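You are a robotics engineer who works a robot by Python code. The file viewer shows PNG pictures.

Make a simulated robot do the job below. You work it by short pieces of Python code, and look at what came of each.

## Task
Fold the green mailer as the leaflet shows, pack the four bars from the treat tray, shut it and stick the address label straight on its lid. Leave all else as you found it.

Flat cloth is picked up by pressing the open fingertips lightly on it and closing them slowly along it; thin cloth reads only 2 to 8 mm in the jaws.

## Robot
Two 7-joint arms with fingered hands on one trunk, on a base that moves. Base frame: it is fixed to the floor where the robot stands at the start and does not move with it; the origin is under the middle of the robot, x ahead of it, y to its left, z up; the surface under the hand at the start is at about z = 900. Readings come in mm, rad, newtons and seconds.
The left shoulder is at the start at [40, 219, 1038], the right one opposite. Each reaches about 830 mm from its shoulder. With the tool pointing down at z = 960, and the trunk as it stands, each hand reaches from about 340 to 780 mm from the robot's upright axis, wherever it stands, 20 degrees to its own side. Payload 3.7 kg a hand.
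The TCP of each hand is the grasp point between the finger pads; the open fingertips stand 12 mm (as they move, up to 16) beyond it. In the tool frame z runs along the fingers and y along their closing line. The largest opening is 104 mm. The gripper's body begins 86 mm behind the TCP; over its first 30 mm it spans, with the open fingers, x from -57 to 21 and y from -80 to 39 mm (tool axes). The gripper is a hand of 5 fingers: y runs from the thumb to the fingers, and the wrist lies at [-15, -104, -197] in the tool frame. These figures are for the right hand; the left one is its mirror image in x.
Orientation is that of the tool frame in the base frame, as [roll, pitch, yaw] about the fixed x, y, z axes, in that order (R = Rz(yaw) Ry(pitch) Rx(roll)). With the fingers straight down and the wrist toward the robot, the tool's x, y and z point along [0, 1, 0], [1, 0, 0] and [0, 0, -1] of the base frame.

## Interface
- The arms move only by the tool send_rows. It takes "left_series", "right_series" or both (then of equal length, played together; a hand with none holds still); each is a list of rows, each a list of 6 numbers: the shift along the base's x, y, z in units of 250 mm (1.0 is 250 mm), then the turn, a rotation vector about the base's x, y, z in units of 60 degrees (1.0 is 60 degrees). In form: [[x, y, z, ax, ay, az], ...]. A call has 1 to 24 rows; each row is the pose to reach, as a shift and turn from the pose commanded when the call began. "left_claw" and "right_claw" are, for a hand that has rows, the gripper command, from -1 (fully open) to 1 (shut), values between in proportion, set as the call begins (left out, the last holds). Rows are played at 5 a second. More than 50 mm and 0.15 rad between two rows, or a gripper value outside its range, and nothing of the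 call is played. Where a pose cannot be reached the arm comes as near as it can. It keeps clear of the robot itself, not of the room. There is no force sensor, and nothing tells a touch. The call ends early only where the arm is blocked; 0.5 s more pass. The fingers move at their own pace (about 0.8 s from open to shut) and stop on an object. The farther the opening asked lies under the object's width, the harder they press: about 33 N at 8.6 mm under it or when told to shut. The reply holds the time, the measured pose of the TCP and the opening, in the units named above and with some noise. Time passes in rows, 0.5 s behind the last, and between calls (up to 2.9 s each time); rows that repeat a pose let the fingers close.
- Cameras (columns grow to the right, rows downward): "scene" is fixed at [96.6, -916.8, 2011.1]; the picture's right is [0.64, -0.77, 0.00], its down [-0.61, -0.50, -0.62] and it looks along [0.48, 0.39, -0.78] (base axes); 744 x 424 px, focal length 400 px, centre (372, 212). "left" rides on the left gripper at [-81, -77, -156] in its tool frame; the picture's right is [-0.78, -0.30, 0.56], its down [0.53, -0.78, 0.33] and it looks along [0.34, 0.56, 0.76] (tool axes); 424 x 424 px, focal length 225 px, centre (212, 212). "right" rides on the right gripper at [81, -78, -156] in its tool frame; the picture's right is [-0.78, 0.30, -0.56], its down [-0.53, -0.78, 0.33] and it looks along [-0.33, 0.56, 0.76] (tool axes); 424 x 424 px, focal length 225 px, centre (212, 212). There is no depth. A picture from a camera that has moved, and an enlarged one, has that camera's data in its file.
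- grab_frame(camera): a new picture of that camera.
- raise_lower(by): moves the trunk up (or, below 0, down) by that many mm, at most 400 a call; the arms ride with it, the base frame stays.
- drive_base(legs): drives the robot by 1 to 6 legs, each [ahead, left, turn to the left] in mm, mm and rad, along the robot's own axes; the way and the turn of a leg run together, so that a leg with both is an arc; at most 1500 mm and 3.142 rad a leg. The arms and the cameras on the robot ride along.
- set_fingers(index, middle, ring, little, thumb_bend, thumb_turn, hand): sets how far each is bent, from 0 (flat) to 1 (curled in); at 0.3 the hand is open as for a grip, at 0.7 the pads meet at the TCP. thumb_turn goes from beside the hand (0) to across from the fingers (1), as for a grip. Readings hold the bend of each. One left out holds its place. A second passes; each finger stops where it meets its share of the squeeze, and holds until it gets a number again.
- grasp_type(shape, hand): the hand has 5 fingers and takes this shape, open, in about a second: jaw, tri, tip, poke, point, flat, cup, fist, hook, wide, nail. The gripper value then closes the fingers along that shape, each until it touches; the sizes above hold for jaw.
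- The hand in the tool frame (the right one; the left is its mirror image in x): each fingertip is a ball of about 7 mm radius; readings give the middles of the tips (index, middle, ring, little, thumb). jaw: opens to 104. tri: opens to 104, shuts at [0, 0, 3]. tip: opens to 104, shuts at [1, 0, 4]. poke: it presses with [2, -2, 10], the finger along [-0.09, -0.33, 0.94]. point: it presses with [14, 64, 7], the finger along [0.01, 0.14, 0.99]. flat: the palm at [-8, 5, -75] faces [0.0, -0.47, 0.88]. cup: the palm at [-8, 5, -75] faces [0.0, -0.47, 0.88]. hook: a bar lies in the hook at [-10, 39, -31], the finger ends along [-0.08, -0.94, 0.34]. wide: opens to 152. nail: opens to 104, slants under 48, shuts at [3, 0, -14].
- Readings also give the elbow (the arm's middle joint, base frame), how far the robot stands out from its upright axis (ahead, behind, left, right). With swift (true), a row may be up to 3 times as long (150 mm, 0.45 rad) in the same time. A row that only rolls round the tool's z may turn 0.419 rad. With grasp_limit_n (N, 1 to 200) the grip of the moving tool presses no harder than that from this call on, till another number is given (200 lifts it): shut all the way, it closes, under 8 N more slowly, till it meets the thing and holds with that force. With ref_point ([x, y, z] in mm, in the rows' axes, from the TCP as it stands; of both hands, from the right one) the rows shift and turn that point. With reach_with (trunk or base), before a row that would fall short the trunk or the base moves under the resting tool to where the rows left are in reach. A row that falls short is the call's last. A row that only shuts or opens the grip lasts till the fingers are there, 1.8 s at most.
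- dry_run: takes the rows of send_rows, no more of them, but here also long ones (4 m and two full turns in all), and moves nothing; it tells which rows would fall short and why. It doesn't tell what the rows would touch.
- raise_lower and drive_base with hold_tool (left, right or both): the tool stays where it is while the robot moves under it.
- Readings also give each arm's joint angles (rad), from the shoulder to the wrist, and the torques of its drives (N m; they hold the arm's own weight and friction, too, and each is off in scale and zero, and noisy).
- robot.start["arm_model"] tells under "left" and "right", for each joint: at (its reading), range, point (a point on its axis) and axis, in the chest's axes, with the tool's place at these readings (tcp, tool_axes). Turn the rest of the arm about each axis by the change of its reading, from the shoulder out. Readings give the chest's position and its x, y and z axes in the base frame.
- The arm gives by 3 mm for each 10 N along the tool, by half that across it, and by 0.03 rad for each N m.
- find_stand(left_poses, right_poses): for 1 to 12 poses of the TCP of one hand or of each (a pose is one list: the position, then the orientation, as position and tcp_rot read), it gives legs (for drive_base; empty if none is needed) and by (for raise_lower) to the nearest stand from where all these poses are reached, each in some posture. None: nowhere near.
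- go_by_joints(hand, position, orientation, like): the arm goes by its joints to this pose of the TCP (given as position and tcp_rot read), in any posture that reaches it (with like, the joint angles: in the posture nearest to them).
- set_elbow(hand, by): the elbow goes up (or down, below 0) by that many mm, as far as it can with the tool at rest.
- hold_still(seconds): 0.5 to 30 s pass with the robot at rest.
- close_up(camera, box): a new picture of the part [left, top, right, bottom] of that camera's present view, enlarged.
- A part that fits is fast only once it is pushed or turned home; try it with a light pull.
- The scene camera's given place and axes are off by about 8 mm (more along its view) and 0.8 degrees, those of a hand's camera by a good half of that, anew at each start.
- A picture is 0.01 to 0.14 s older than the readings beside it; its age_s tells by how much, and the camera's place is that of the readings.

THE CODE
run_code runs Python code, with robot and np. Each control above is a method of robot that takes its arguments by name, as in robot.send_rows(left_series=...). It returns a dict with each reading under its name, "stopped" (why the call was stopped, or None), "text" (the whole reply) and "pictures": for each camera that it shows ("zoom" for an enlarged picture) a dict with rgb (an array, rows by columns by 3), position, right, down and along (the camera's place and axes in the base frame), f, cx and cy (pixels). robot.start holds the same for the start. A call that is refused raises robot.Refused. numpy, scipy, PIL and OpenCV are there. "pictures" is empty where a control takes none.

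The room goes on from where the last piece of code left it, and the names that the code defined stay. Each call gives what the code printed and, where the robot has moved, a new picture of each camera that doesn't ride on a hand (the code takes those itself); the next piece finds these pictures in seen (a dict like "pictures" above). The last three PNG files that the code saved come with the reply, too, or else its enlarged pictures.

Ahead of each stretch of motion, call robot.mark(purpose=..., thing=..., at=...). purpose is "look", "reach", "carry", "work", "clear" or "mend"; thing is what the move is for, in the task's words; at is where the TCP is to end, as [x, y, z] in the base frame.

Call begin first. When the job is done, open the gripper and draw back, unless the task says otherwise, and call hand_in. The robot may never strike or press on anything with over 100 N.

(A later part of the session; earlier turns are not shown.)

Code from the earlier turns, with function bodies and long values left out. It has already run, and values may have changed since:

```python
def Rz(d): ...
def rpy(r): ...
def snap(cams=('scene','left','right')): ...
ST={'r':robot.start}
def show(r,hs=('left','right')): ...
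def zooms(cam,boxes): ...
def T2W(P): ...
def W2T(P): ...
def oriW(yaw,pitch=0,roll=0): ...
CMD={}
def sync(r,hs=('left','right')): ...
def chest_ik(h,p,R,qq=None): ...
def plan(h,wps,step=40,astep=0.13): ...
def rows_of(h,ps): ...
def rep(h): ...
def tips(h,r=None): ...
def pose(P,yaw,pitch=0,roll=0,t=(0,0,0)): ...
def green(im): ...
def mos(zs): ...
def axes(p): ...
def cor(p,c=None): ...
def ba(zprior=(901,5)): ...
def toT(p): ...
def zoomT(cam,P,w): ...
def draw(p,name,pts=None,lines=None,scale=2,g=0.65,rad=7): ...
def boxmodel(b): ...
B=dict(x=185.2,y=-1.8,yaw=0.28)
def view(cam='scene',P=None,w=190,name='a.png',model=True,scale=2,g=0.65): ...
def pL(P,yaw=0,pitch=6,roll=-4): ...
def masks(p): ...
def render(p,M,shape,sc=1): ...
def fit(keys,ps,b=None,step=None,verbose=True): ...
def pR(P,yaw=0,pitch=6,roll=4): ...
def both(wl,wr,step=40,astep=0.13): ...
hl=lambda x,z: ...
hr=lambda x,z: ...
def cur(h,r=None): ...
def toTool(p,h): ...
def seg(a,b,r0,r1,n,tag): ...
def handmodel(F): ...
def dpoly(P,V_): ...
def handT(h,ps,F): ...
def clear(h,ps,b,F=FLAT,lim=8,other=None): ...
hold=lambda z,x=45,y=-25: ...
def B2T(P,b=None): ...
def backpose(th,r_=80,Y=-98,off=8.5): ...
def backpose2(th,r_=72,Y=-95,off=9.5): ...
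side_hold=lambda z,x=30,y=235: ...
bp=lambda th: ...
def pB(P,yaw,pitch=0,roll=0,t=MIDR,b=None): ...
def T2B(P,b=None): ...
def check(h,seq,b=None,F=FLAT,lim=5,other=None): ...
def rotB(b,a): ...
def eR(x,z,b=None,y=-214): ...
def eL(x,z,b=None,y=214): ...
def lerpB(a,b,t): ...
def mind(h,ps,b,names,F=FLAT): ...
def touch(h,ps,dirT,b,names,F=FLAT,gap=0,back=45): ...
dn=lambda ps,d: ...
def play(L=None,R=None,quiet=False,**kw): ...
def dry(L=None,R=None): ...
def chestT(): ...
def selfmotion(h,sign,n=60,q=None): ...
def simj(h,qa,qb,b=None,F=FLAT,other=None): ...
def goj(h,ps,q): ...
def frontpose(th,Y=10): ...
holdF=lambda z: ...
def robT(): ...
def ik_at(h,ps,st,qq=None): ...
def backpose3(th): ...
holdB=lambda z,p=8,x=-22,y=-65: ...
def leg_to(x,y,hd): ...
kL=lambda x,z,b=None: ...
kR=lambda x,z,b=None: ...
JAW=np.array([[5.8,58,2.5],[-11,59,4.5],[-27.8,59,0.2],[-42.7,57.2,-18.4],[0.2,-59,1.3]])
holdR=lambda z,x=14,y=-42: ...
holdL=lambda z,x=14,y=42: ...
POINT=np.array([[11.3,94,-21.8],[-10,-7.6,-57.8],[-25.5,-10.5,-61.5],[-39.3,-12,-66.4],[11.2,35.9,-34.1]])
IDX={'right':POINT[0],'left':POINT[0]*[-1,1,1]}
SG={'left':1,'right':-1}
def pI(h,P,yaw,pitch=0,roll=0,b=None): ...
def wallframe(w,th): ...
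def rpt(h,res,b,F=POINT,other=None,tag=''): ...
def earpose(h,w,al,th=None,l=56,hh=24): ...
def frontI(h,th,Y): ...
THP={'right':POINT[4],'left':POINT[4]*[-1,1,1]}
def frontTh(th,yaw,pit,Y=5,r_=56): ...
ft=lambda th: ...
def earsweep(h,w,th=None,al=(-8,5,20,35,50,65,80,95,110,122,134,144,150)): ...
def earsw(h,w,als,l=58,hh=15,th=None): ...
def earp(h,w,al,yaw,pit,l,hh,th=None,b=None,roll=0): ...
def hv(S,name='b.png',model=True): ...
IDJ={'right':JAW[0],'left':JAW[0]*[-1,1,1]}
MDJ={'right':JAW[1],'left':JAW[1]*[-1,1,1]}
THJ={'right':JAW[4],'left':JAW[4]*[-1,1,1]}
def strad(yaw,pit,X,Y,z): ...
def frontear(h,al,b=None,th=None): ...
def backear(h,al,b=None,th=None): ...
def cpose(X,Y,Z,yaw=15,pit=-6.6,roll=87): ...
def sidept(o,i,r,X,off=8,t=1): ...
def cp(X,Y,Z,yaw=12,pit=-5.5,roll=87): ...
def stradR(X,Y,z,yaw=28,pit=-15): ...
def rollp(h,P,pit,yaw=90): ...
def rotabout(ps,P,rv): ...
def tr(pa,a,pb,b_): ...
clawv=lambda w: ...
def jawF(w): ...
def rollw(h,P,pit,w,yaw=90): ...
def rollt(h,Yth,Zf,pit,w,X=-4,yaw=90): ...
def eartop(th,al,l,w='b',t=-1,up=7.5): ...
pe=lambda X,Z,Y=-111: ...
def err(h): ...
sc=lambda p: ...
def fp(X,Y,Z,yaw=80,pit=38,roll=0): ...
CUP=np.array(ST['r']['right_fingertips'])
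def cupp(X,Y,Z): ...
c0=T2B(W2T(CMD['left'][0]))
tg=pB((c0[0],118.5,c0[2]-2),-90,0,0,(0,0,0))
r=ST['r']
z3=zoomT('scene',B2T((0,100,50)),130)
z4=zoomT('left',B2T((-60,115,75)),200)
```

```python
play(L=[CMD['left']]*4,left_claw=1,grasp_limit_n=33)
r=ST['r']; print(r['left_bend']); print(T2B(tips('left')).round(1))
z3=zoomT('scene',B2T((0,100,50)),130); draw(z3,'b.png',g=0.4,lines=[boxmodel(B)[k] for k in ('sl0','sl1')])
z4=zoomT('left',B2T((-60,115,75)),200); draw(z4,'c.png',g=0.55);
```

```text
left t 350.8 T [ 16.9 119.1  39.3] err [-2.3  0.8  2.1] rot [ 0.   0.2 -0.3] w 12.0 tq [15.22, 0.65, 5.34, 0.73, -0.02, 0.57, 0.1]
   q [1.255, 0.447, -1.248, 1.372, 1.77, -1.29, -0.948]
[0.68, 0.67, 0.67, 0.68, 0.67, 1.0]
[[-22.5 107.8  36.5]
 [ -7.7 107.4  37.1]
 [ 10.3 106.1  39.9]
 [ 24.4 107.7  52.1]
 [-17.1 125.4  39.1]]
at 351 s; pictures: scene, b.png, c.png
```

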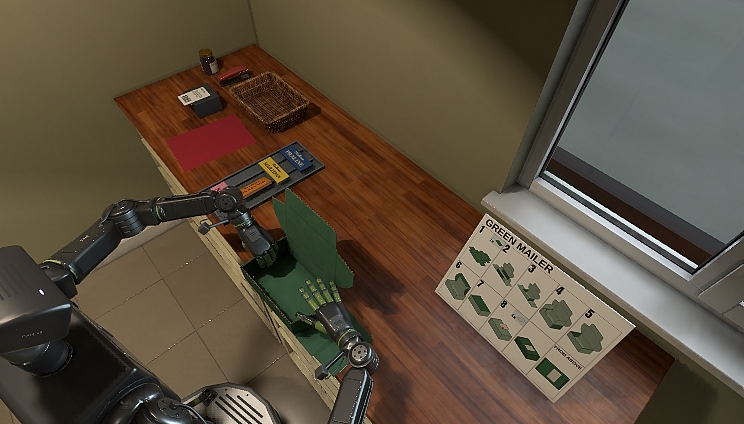

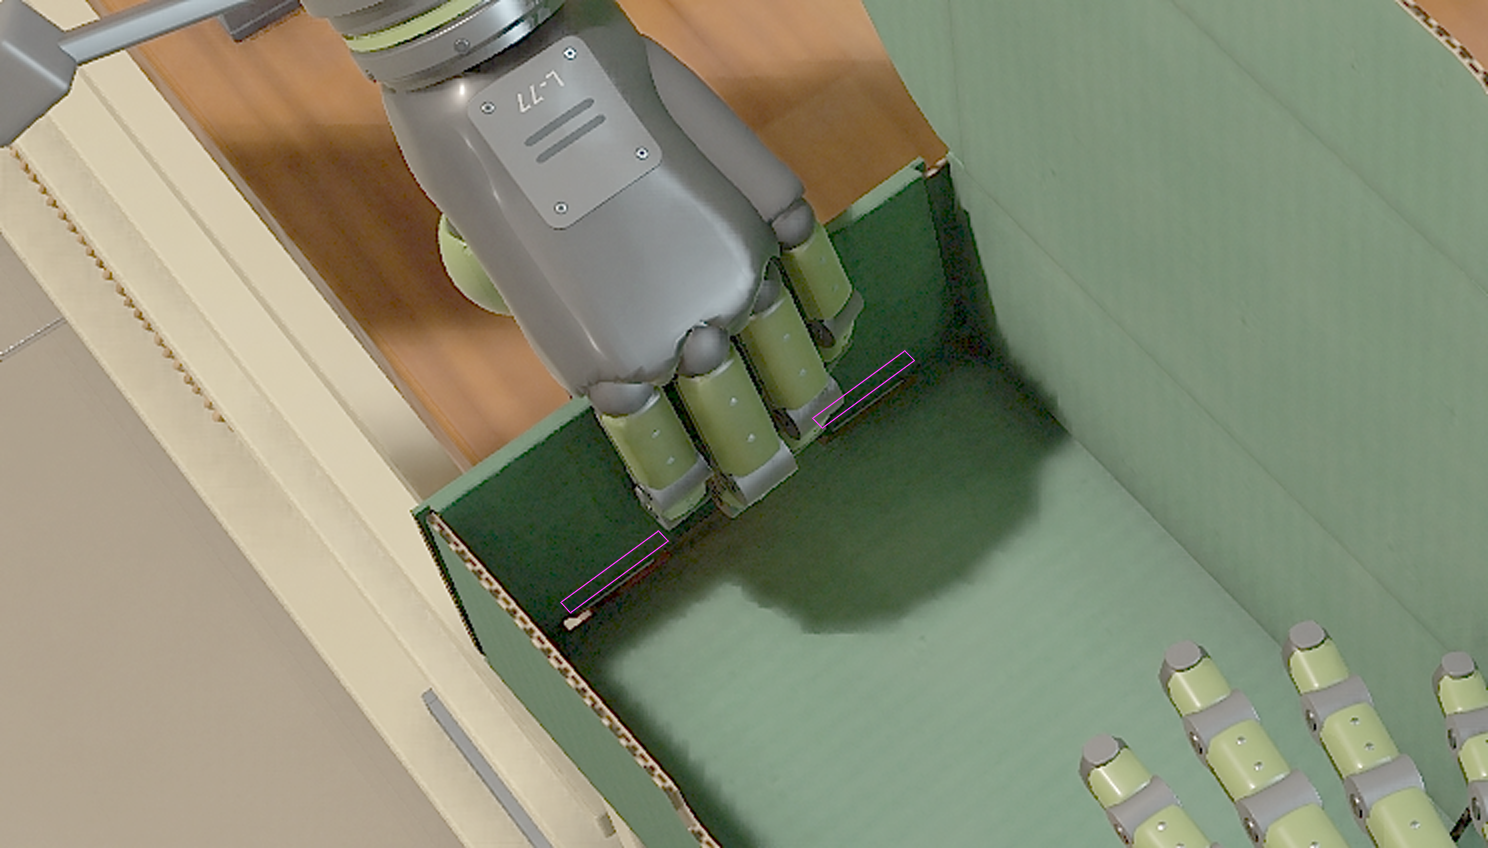

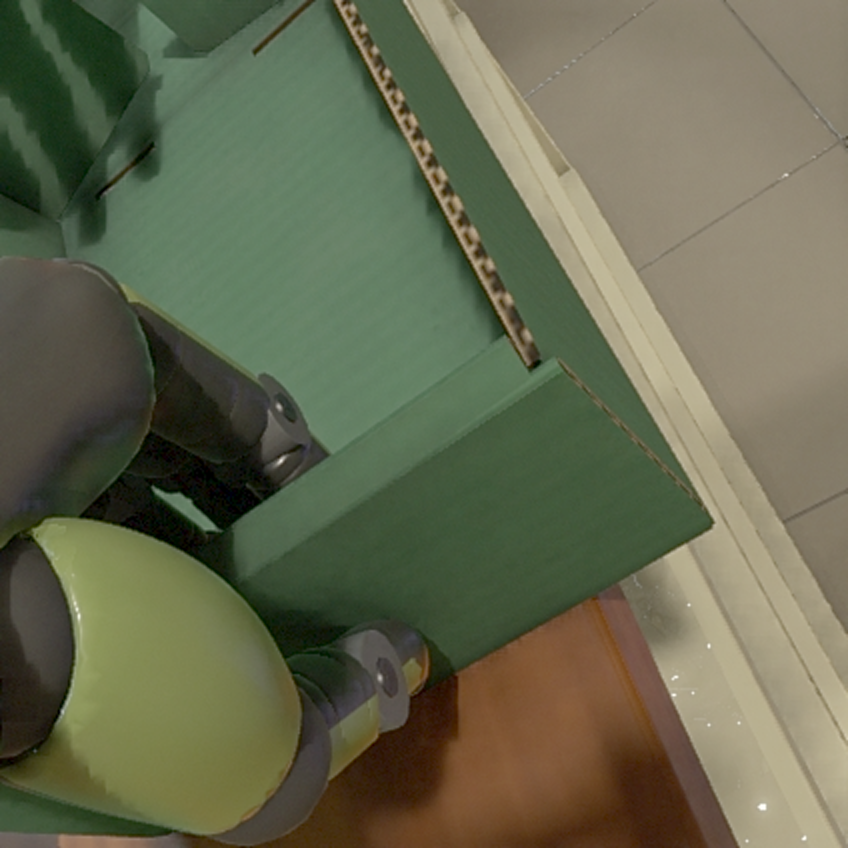

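```python
B.update(b=85,f=91,efr=72,ebr=70,y=-1.5)
z=view('scene',w=260,name='a.png'); fit(['x','y','yaw','b'],[z])
pl=W2T(CMD['left'][0])
tgL=dn(rotabout(CMD['left'],pl,(0,0,-5.5)),(0,0,0))
B0=dict(B); c=pl+Rz(-5.5)@(np.array([B['x'],B['y'],0])-pl); B1=dict(B,x=c[0],y=c[1],yaw=B['yaw']-5.5); print(B1, B2T((-75.5,-235,0),B1))
def cpp(Y,Z=50,X=0,b=None,pit=25,yaw=90): return pB((X,Y,Z),yaw,pit,0,CUP[1],b)
wr=[dn(CMD['right'],(-3,0,14)),cpp(-120,122,8,B1,32,85),cpp(-165,100,0,B1,28,88),cpp(-162,52,0,B1)]
Rs=plan('right',wr,step=35)
Ls=[CMD['left']]*2+plan('left',[tgL],astep=0.03)+[dn(tgL,(0,0,-2.5))]
check('right',Rs[1:],B1,F=CUP,lim=8)
for Y in (-162,-90,-78): print(Y,T2B(W2T(CUP@cpp(Y,50,0,B1)[1].T+cpp(Y,50,0,B1)[0]),B1).round().tolist())
robot.mark(purpose='reach',thing='right ears of the green mailer',at=Rs[-1][0].round().tolist())
if dry(L=Ls,R=Rs): play(L=Ls,R=Rs)
B.update(B1)
S=snap(('left','right'))
z=view('scene',w=260,name='a.png'); fit(['x','y','yaw','b'],[z]); z=view('scene',w=260,name='a.png'); hv(S); print(T2B(tips('right')).round(1))
```

```text
fit 1101 {'x': 36.9, 'y': -4.0, 'yaw': 2.3, 'tilt': 0, 'b': 83.4, 'dr': 0, 'lid': 0.2, 'f': 91, 'ebl': 89, 'ebr': 70, 'efl': 89, 'efr': 72, 'ol': 90, 'il': 180}
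{'x': np.float64(25.09275532471453), 'y': np.float64(-5.132901653268817), 'yaw': -3.2, 'tilt': 0, 'b': 83.4, 'dr': 0, 'lid': 0.2, 'f': 91, 'ebl': 89, 'ebr': 70, 'efl': 89, 'efr': 72, 'ol': 90, 'il': 180} [ -63.41 -235.55    0.  ]
0 [  31. -161.   43.] {'lid': ('little', 4.2), 'dr': ('little', -0.2)}  
-162 [[-28.0, -175.0, 50.0], [0.0, -162.0, 50.0], [29.0, -173.0, 49.0], [54.0, -203.0, 42.0], [-62.0, -229.0, 35.0]]
-90 [[-28.0, -103.0, 50.0], [-0.0, -90.0, 50.0], [29.0, -101.0, 49.0], [54.0, -131.0, 42.0], [-62.0, -157.0, 35.0]]
-78 [[-28.0, -91.0, 50.0], [-0.0, -78.0, 50.0], [29.0, -89.0, 49.0], [54.0, -119.0, 42.0], [-62.0, -145.0, 35.0]]
every row is in reach
left t 353.0 T [ 18.  117.1  38.2] err [-1.2 -1.3  3.5] rot [-0.   0.2  0.1] w 11.2 tq [13.19, -0.05, 3.84, 1.74, 0.23, 0.4, 0.06]
   q [1.258, 0.415, -1.241, 1.312, 1.799, -1.347, -1.054]
right t 353.0 T [   0.3 -255.9  -12.2] err [-2.  -0.1 -1.5] rot [-0.   0.   0.1] w 60.0 tq [7.66, 11.47, 6.62, 1.95, 0.76, 0.03, 0.11]
   q [0.141, 1.333, -0.464, 1.611, 2.484, -1.04, -1.651]
fit 1251 {'x': 40.8, 'y': -3.6, 'yaw': 3.7, 'tilt': 0, 'b': 83.5, 'dr': 0, 'lid': 0.2, 'f': 91, 'ebl': 89, 'ebr': 70, 'efl': 89, 'efr': 72, 'ol': 90, 'il': 180}
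[[ -66.8 -170.5   51. ]
 [ -37.4 -160.9   51.3]
 [  -9.5 -176.2   52.1]
 [  13.1 -204.9   56.5]
 [-106.7 -220.1   36.2]]
at 353 s; pictures: scene, a.png, b.png
```

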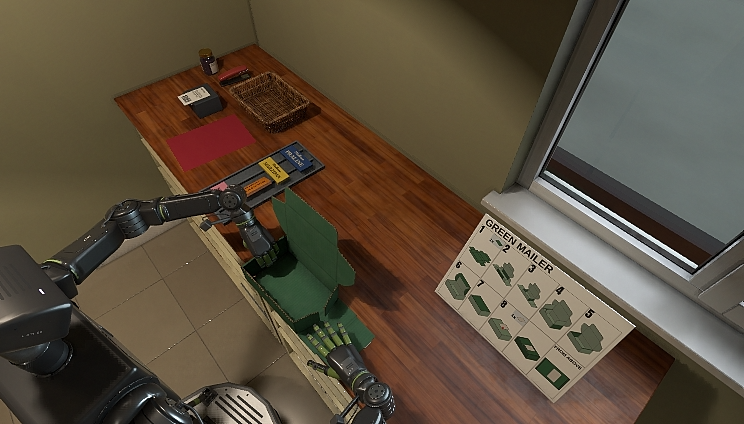

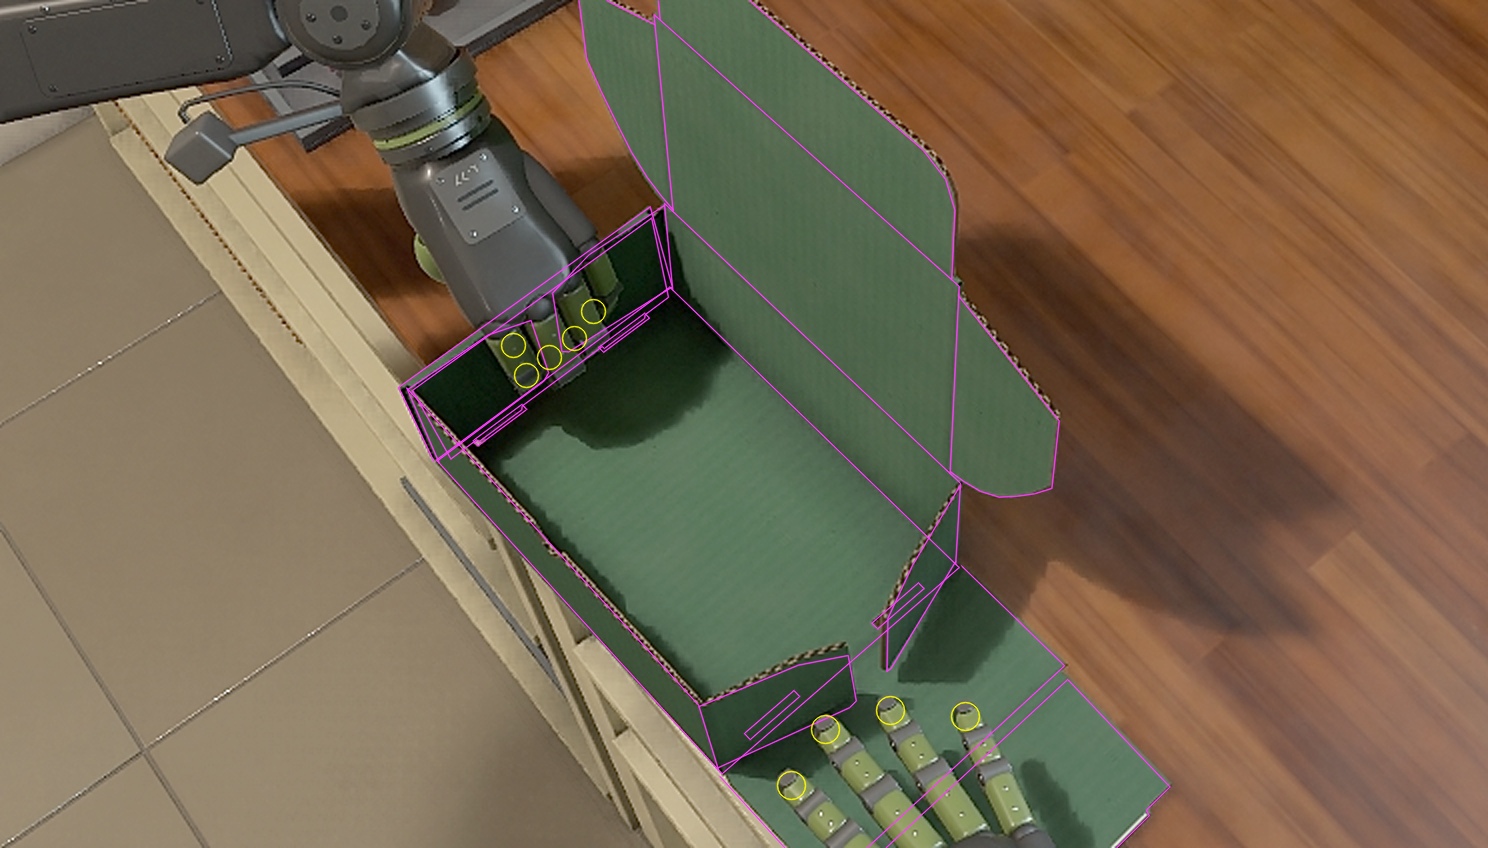

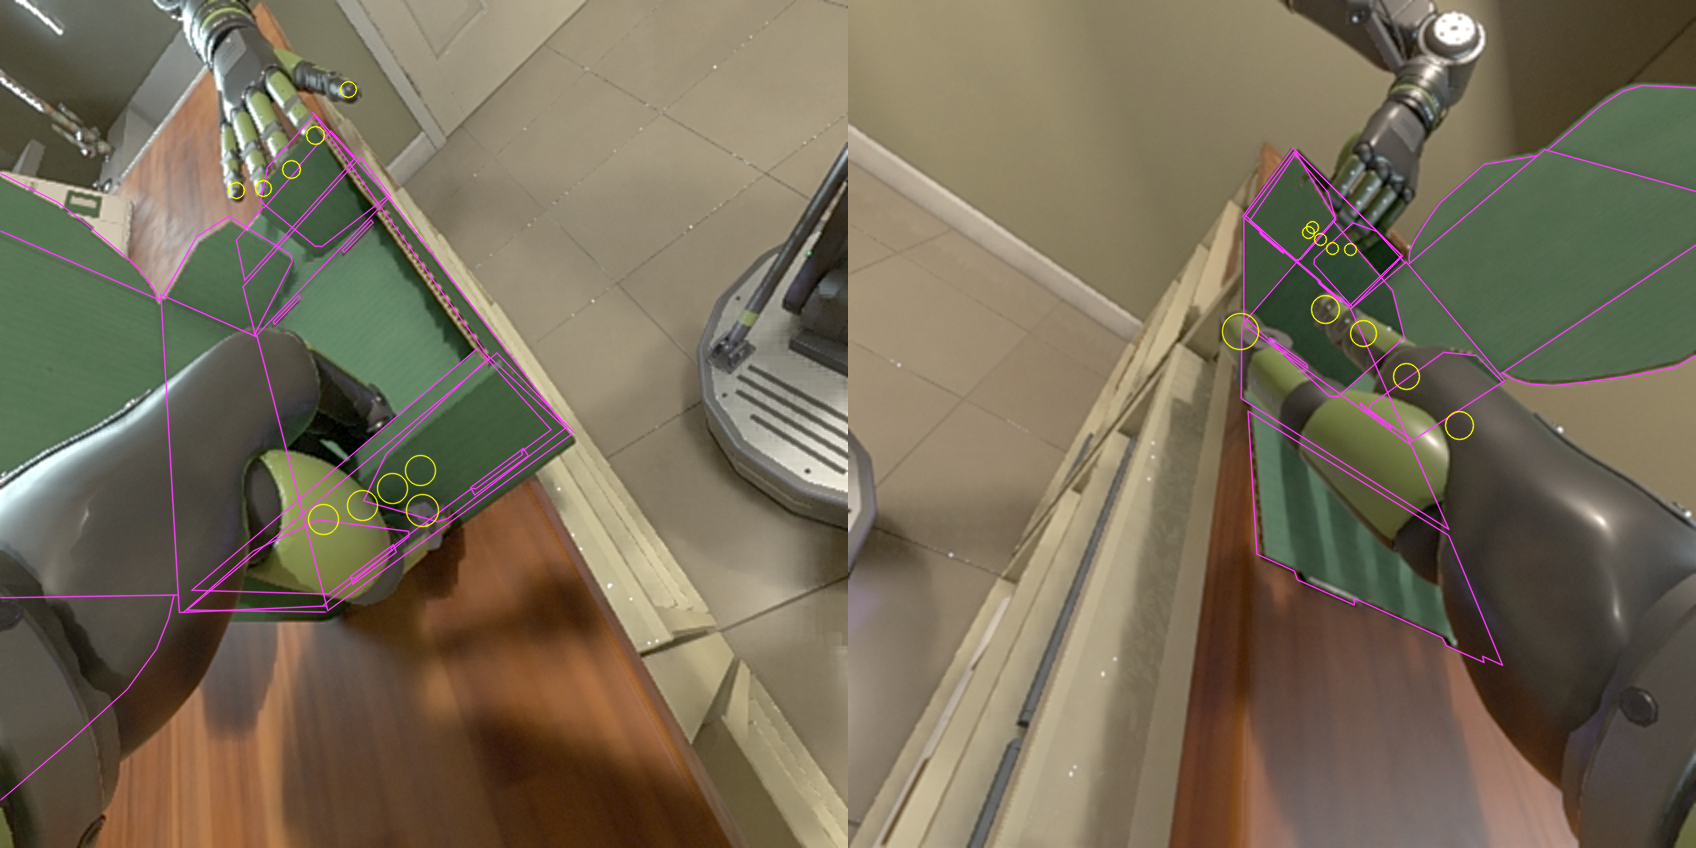

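```python
import inspect
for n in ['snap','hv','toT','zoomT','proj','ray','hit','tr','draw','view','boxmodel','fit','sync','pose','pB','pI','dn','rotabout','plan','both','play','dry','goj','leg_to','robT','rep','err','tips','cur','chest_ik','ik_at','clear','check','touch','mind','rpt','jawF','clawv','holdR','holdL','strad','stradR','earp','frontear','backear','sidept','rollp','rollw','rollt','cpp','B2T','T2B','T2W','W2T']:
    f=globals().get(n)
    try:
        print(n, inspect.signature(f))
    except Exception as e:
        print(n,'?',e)
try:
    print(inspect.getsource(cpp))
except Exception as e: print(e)
print(B)
S=snap(['scene','left','right'])
print(type(S), S.keys() if hasattr(S,'keys') else '')
```

```text
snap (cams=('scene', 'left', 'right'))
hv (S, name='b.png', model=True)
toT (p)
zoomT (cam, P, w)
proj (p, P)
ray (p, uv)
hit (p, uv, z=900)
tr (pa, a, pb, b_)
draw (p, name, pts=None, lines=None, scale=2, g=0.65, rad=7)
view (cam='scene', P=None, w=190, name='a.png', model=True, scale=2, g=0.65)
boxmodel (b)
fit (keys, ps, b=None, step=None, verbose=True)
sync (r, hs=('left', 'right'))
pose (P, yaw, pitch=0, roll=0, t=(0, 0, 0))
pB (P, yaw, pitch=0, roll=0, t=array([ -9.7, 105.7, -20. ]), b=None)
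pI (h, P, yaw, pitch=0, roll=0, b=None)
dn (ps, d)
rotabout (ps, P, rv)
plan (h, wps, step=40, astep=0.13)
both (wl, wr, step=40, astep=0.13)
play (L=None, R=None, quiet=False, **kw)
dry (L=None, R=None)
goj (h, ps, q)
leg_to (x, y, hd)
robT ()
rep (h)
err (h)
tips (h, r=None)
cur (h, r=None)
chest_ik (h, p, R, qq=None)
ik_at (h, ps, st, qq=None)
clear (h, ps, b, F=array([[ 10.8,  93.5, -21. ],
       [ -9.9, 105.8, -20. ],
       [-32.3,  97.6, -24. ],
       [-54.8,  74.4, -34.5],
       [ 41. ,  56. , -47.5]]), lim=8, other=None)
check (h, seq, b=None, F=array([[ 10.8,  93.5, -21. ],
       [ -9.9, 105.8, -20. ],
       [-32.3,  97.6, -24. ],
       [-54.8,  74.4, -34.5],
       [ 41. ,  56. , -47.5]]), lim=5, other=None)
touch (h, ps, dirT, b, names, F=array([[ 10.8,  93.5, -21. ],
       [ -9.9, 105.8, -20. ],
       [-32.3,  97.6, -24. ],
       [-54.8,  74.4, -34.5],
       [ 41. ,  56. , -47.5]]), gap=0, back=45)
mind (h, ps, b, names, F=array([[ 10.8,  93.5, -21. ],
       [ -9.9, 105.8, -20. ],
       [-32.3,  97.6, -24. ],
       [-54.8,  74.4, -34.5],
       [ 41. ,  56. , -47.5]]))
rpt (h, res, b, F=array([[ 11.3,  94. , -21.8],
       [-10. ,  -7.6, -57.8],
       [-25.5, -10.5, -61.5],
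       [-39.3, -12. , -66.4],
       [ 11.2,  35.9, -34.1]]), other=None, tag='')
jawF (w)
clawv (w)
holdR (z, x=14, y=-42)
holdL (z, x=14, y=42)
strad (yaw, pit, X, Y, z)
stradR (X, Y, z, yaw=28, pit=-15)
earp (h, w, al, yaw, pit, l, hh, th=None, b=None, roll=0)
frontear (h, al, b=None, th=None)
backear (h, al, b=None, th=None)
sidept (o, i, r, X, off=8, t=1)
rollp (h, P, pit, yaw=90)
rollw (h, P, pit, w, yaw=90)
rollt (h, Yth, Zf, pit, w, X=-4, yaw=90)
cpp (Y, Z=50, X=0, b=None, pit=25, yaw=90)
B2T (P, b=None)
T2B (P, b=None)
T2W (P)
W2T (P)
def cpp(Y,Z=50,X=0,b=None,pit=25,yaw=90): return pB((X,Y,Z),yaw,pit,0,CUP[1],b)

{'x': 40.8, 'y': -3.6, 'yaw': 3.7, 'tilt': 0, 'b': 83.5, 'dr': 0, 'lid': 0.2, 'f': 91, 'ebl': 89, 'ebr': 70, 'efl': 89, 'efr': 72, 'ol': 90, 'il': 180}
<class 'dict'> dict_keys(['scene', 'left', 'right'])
at 353 s; pictures: none, as the robot has not moved
```

```python
hv(S,'b.png')
view('scene',None,190,'a.png')
```

```text
at 353 s; pictures: b.png, a.png
```

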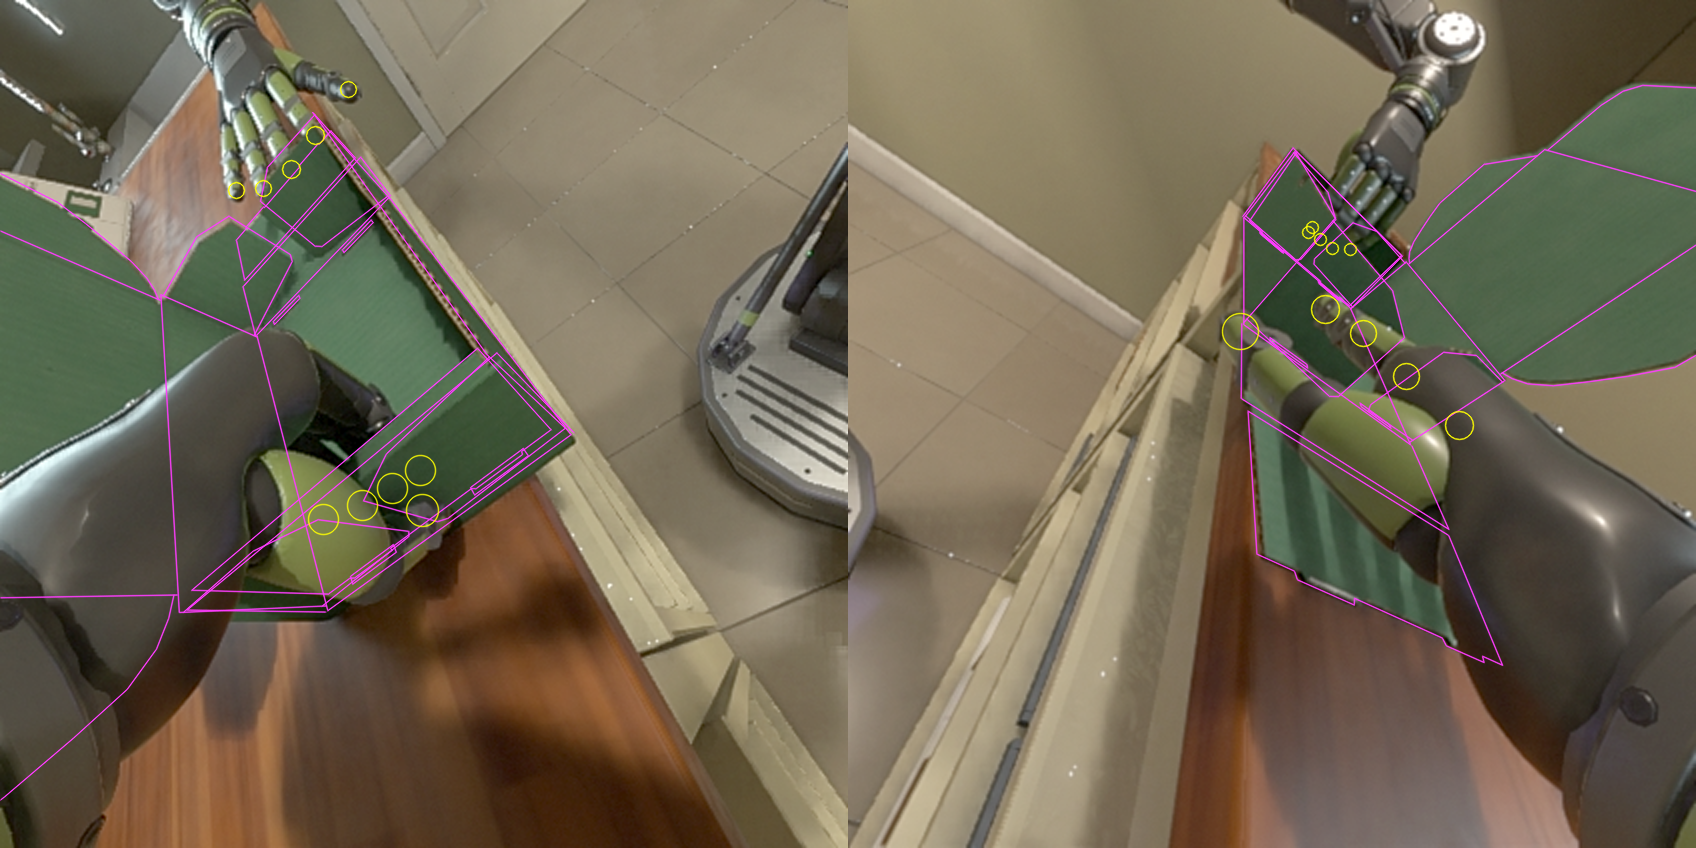

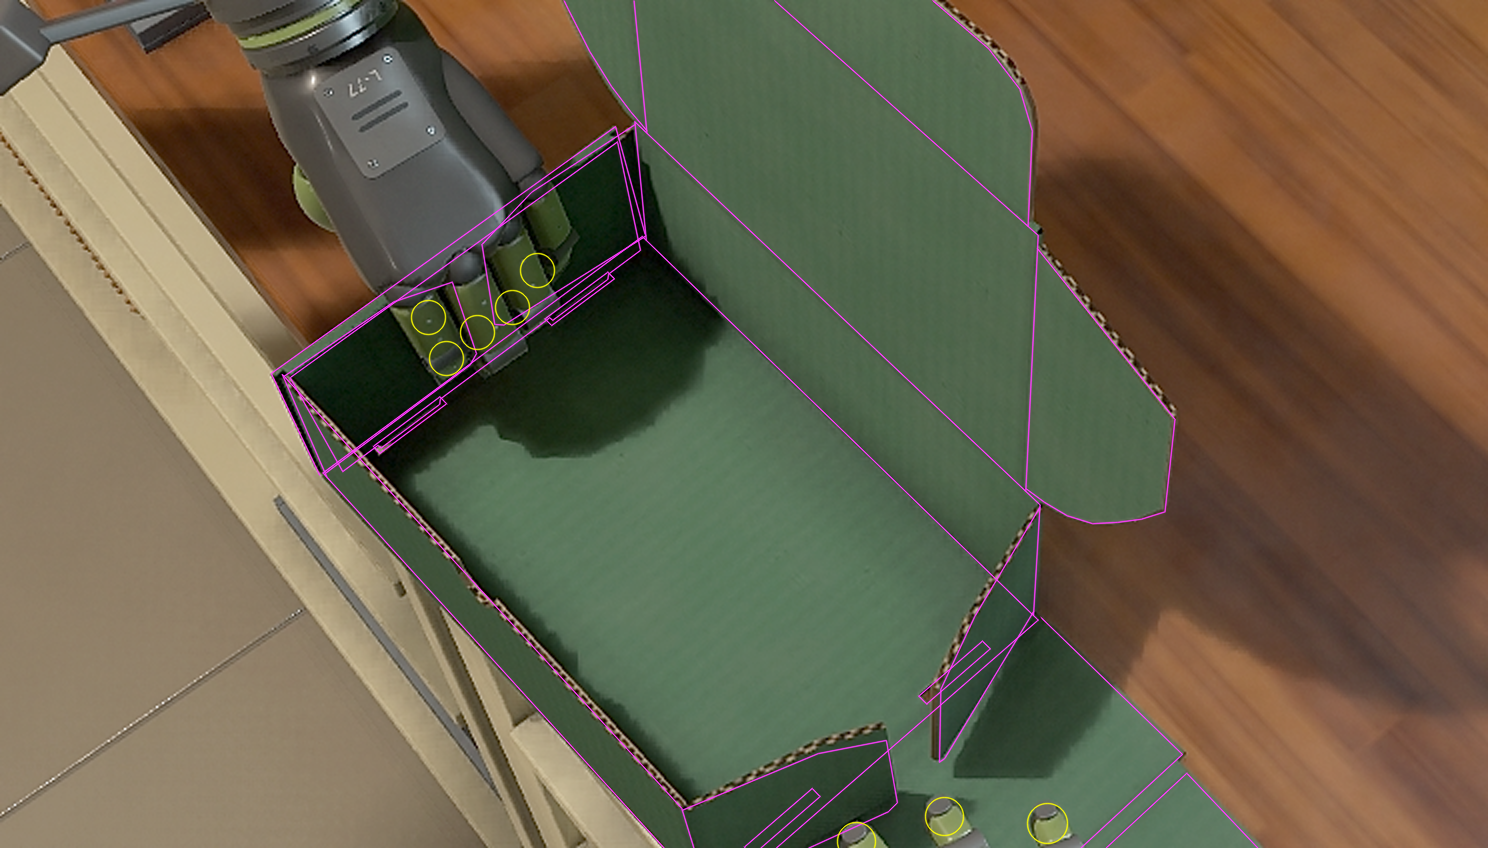

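```python
print(CUP,JAW,POINT,IDX,MDJ,IDJ,THJ,THP,SG)
view('scene',B2T((0,-100,0)),380,'a.png')
r=ST['r']
for h in('left','right'): rep(h); print(r[h+'_joint angles'])
print(robT())
```

```text
[[ 19.2  96.1 -24.2]
 [ -8.8 107.7 -19. ]
 [-37.5  97.2 -22.5]
 [-62.7  67.  -29.1]
 [ 52.8  40.4 -34.3]] [[  5.8  58.    2.5]
 [-11.   59.    4.5]
 [-27.8  59.    0.2]
 [-42.7  57.2 -18.4]
 [  0.2 -59.    1.3]] [[ 11.3  94.  -21.8]
 [-10.   -7.6 -57.8]
 [-25.5 -10.5 -61.5]
 [-39.3 -12.  -66.4]
 [ 11.2  35.9 -34.1]] {'right': array([ 11.3,  94. , -21.8]), 'left': array([-11.3,  94. , -21.8])} {'right': array([-11. ,  59. ,   4.5]), 'left': array([11. , 59. ,  4.5])} {'right': array([ 5.8, 58. ,  2.5]), 'left': array([-5.8, 58. ,  2.5])} {'right': array([  0.2, -59. ,   1.3]), 'left': array([ -0.2, -59. ,   1.3])} {'right': array([ 11.2,  35.9, -34.1]), 'left': array([-11.2,  35.9, -34.1])} {'left': 1, 'right': -1}
left t 353.0 T [ 18.  117.1  38.2] err [-1.2 -1.3  3.5] rot [-0.   0.2  0.1] w 11.2 tq [13.19, -0.05, 3.84, 1.74, 0.23, 0.4, 0.06]
[1.258, 0.415, -1.241, 1.312, 1.799, -1.347, -1.054]
right t 353.0 T [   0.3 -255.9  -12.2] err [-2.  -0.1 -1.5] rot [-0.   0.   0.1] w 60.0 tq [7.66, 11.47, 6.62, 1.95, 0.76, 0.03, 0.11]
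[0.141, 1.333, -0.464, 1.611, 2.484, -1.04, -1.651]
(np.float64(-452.0912461240969), np.float64(-31.14201627963768), np.float64(13.972754928874394), np.float64(294.29999999999995))
at 353 s; pictures: a.png
```

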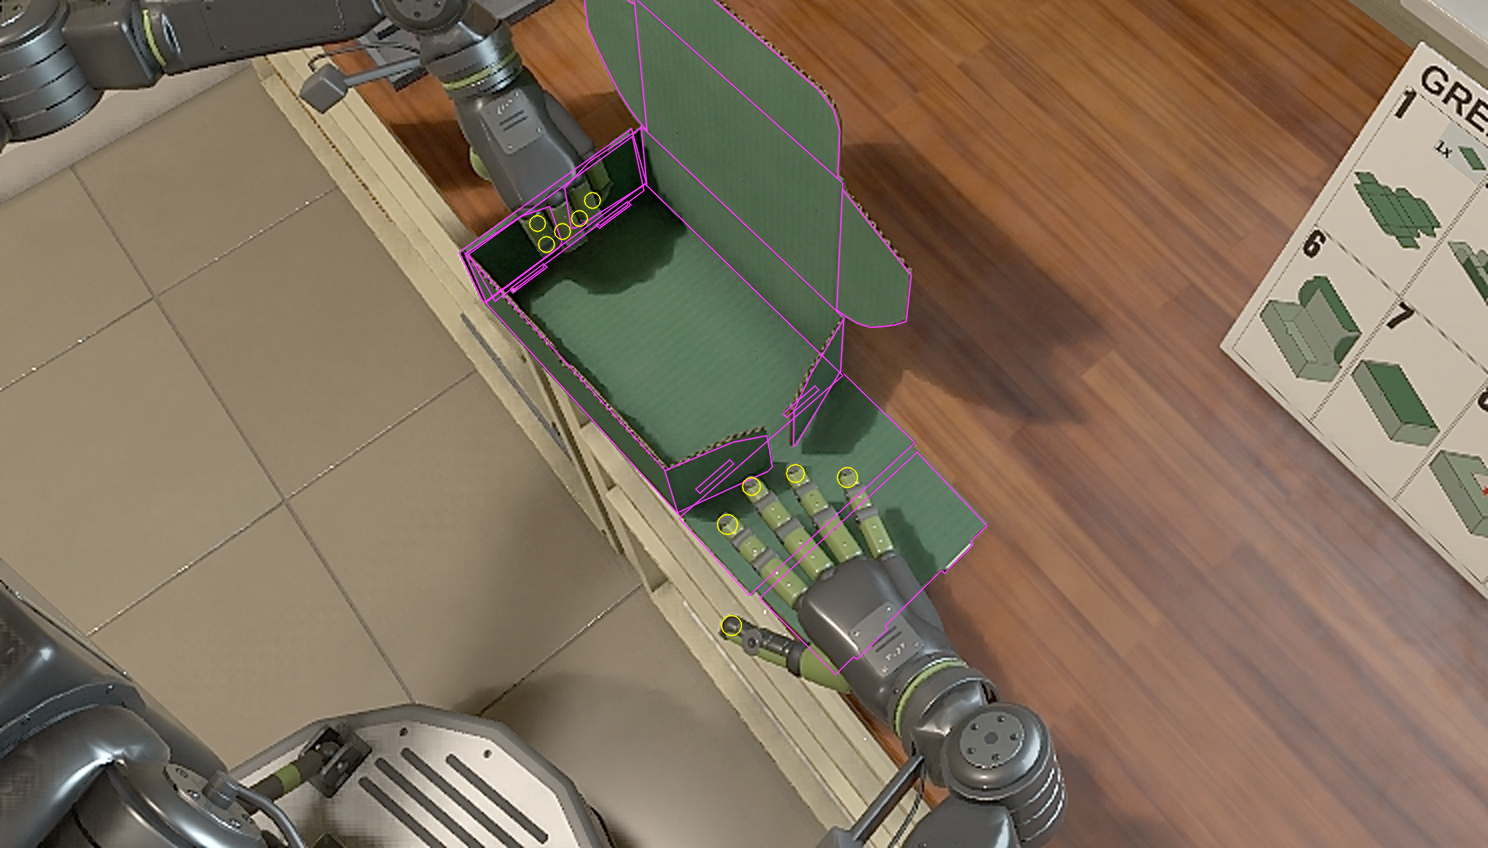

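```python
import linecache
B.update(efr=76,ebr=70)
wp=[cpp(-160,50,-8),cpp(-140,50,3),cpp(-100,49,3),cpp(-65,48,3)]
for ps,(a1,a2) in zip(wp,((76,70),(76,70),(105,105),(137,137))):
    print(T2B(W2T(CUP@ps[1].T+ps[0])).round().tolist(),clear('right',ps,dict(B,efr=a1,ebr=a2),F=CUP,lim=10,other=(CMD['left'],jawF(10))))
seq=plan('right',wp,step=22)
dry(R=seq)
```

```text
[[-36.0, -173.0, 50.0], [-8.0, -160.0, 50.0], [21.0, -171.0, 49.0], [46.0, -201.0, 42.0], [-70.0, -227.0, 35.0]] {}
[[-25.0, -153.0, 50.0], [3.0, -140.0, 50.0], [32.0, -151.0, 49.0], [57.0, -181.0, 42.0], [-59.0, -207.0, 35.0]] {'efr': ('middle', 1.7), 'ebr': ('ring', 3.2)}
[[-25.0, -113.0, 49.0], [3.0, -100.0, 49.0], [32.0, -111.0, 48.0], [57.0, -141.0, 41.0], [-59.0, -167.0, 34.0]] {'efr': ('index', -1.4), 'ebr': ('ring', -3.3)}
[[-25.0, -78.0, 48.0], [3.0, -65.0, 48.0], [32.0, -76.0, 47.0], [57.0, -106.0, 40.0], [-59.0, -132.0, 33.0]] {'efr': ('index', 2.1), 'ebr': ('ring', 0.1)}
every row is in reach
at 353 s; pictures: scene
```

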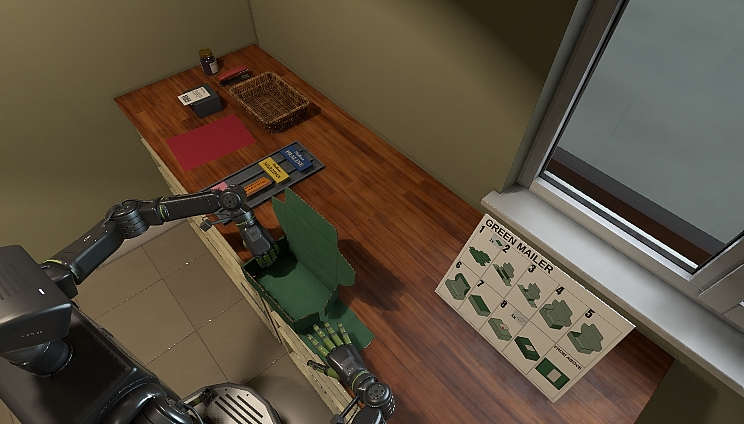

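```python
wp=[cpp(-160,50,-8),cpp(-142,51,4),cpp(-100,50,3.5),cpp(-66,49,3)]
seq=plan('right',wp,step=22)
robot.mark(purpose='work',thing='right ears of the green mailer',at=seq[-1][0].round().tolist())
play(R=seq)
B.update(efr=135,ebr=135)
S=snap(('left','right'))
z=view('scene',w=260,name='a.png'); fit(['x','y','yaw','b'],[z]); z=view('scene',w=220,P=B2T((0,-40,50)),name='a.png'); hv(S); print(T2B(tips('right')).round(1)); rep('left')
```

```text
right t 355.6 T [  43.5 -159.6  -16. ] err [-1.5 -0.3 -2.3] rot [ 0.4 -0.1 -0.4] w 60.0 tq [11.09, 7.16, 5.77, 2.64, 0.8, 0.15, 0.0]
   q [0.529, 1.004, -0.634, 1.496, 2.155, -1.15, -1.412]
fit 1162 {'x': 41.0, 'y': -3.8, 'yaw': 3.6, 'tilt': 0, 'b': 83.6, 'dr': 0, 'lid': 0.2, 'f': 91, 'ebl': 89, 'ebr': 135, 'efl': 89, 'efr': 135, 'ol': 90, 'il': 180}
[[ -26.2  -78.1   53.6]
 [   3.1  -66.9   52.7]
 [  30.2  -76.7   52.6]
 [  56.9 -104.3   53.3]
 [ -60.4 -132.7   32.4]]
left t 355.6 T [ 19.6 119.3  38.7] err [0.4 1.  4. ] rot [-0.1  0.1  0.2] w 11.0 tq [13.07, 0.41, 3.85, 1.74, 0.17, -0.1, 0.01]
at 356 s; pictures: scene, a.png, b.png
```

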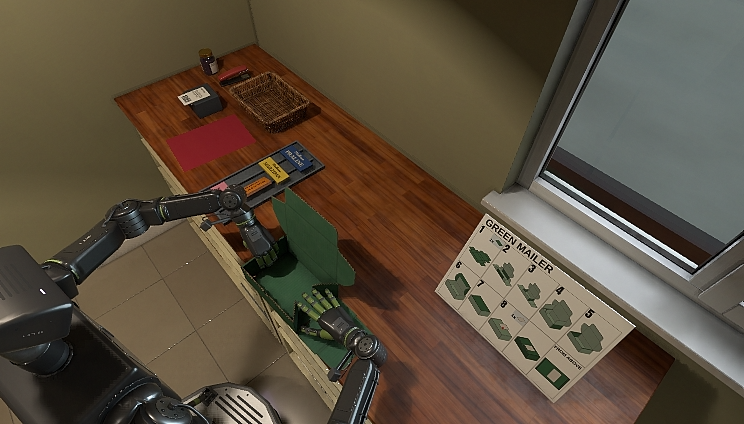

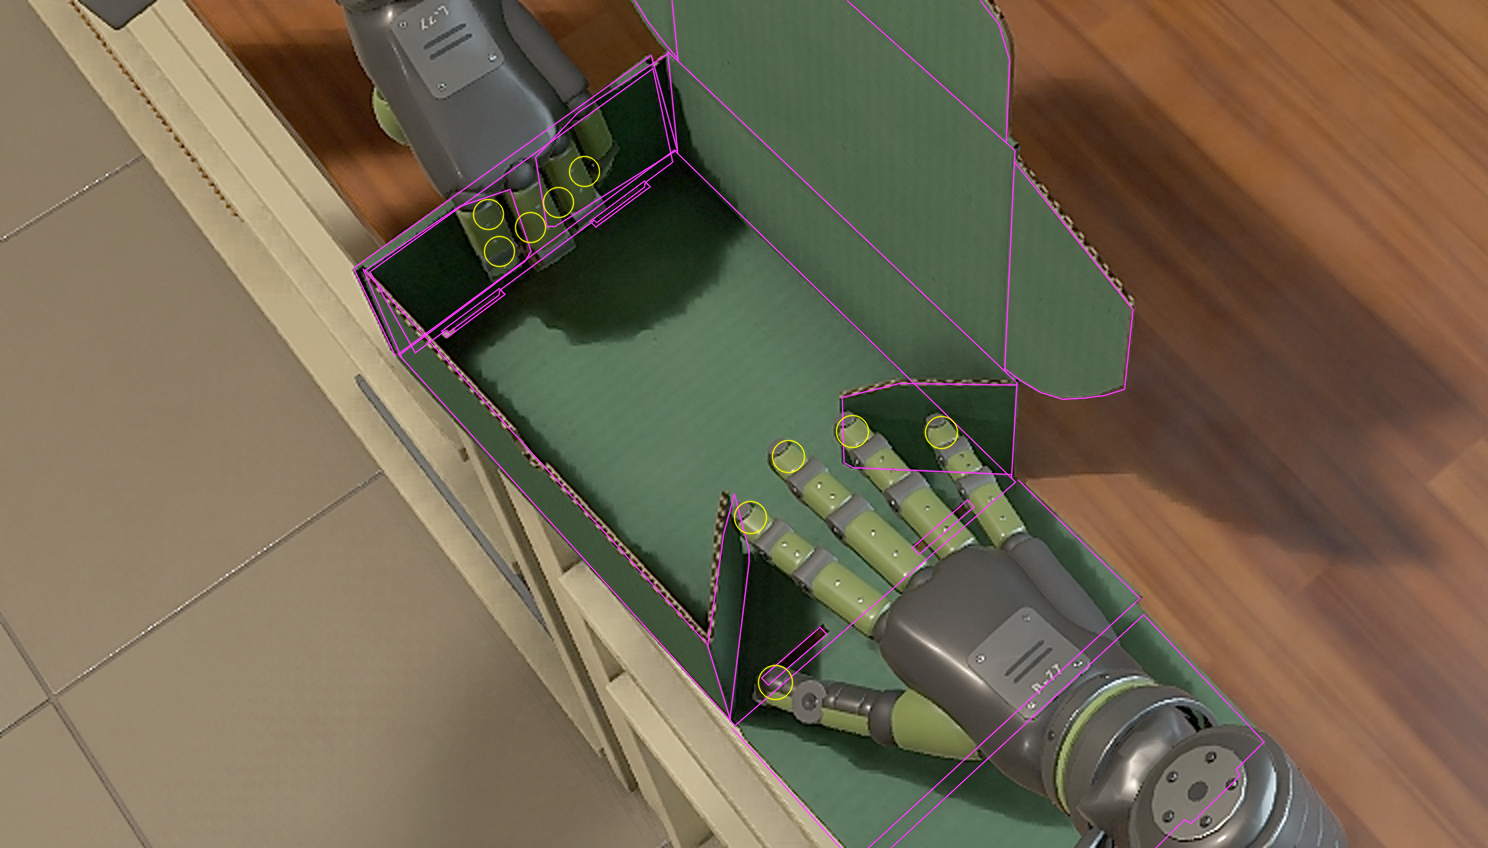

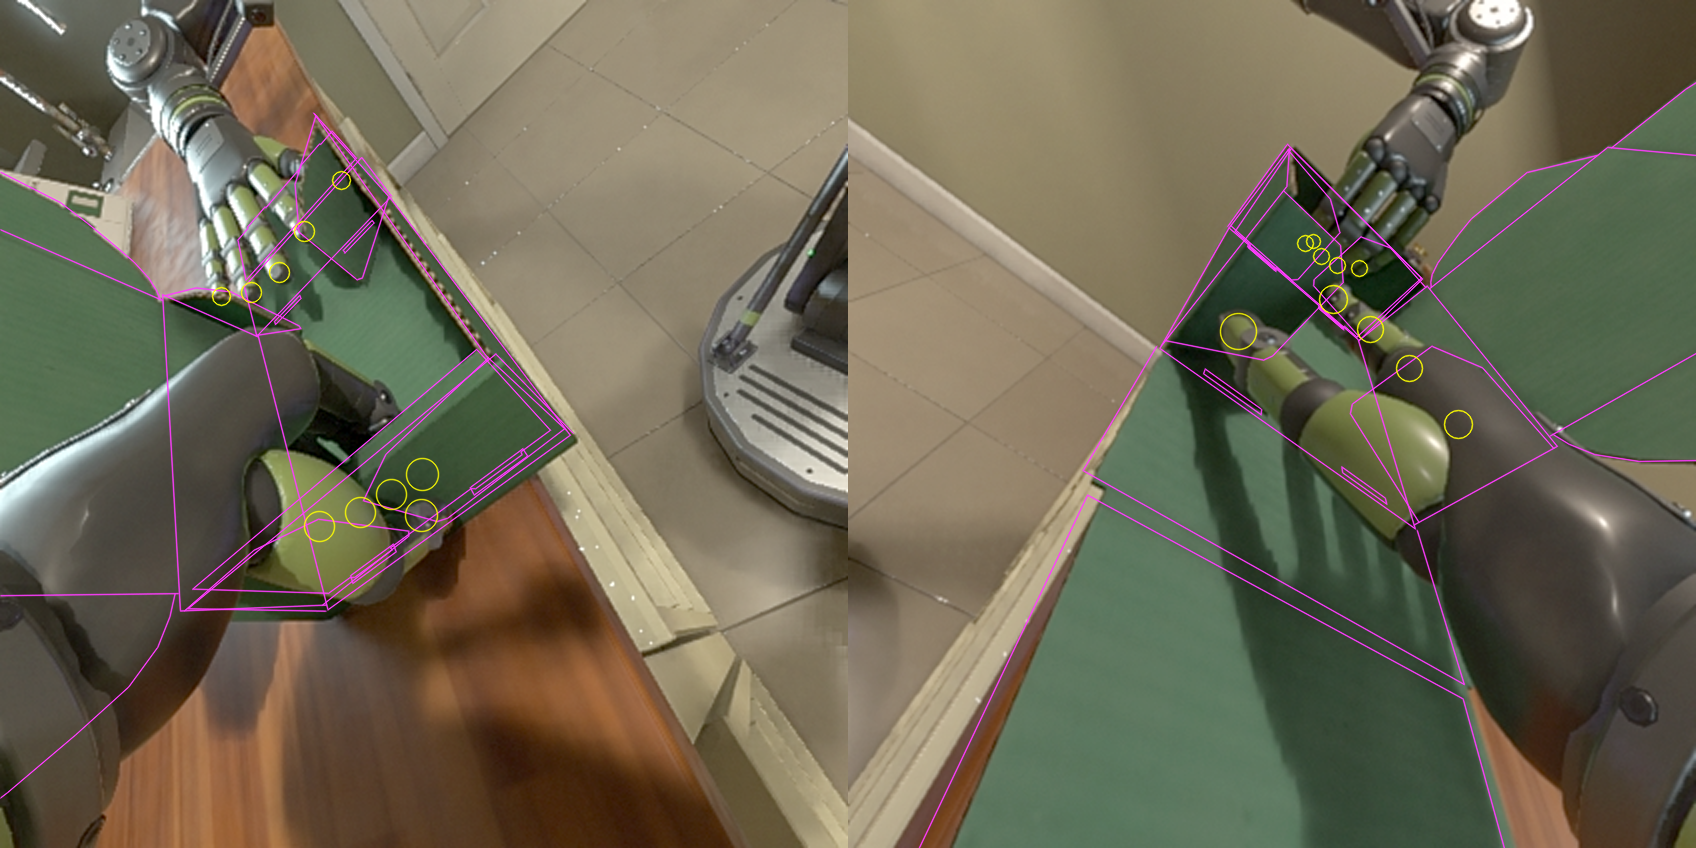

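```python
pl=W2T(CMD['left'][0]); L0=CMD['left']
r1=dn(CMD['right'],Rz(B['yaw'])@[-5,0,0])
Rs=[r1]+[rotabout(r1,pl,(0,0,-a)) for a in (1.1,2.2,3.3,4.4)]
Ls=[dn(L0,(0,0,2.5))]*5
robot.mark(purpose='work',thing='green mailer',at=Rs[-1][0].round().tolist())
play(L=Ls,R=Rs)
c=pl+Rz(-4)@(np.array([B['x'],B['y'],0])-pl); B.update(x=c[0],y=c[1],yaw=B['yaw']-4,efr=143,ebr=125)
S=snap(('left','right'))
z=view('scene',w=280,name='a.png'); fit(['x','y','yaw','b'],[z]); z=view('scene',w=260,P=B2T((0,-40,50)),name='a.png'); hv(S); print(T2B(tips('right')).round(1)); print(B2T((-76,-240,0)))
```

```text
left t 357.1 T [ 19.1 119.3  39. ] err [-0.1  0.9  1.8] rot [-0.   0.2  0.1] w 10.7 tq [14.6, 0.33, 4.47, 1.97, 0.4, 0.01, 0.09]
   q [1.26, 0.417, -1.239, 1.316, 1.799, -1.347, -1.049]
right t 357.1 T [  18.6 -160.   -14.8] err [-0.1  0.3 -1.1] rot [ 0.4  0.1 -0.3] w 58.5 tq [10.01, 7.55, 6.61, 2.52, 0.75, 0.16, -0.01]
   q [0.391, 1.101, -0.59, 1.669, 2.176, -0.988, -1.361]
fit 1145 {'x': 38.8, 'y': -4.1, 'yaw': 2.7, 'tilt': 0, 'b': 83.5, 'dr': 0, 'lid': 0.2, 'f': 91, 'ebl': 89, 'ebr': 125, 'efl': 89, 'efr': 143, 'ol': 90, 'il': 180}
[[ -41.5  -76.1   51.4]
 [ -11.7  -66.9   53.8]
 [  14.3  -79.1   53.1]
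 [  39.8 -107.3   54.2]
 [ -79.  -128.9   33.8]]
[ -25.81 -247.41    0.  ]
at 357 s; pictures: scene, a.png, b.png
```

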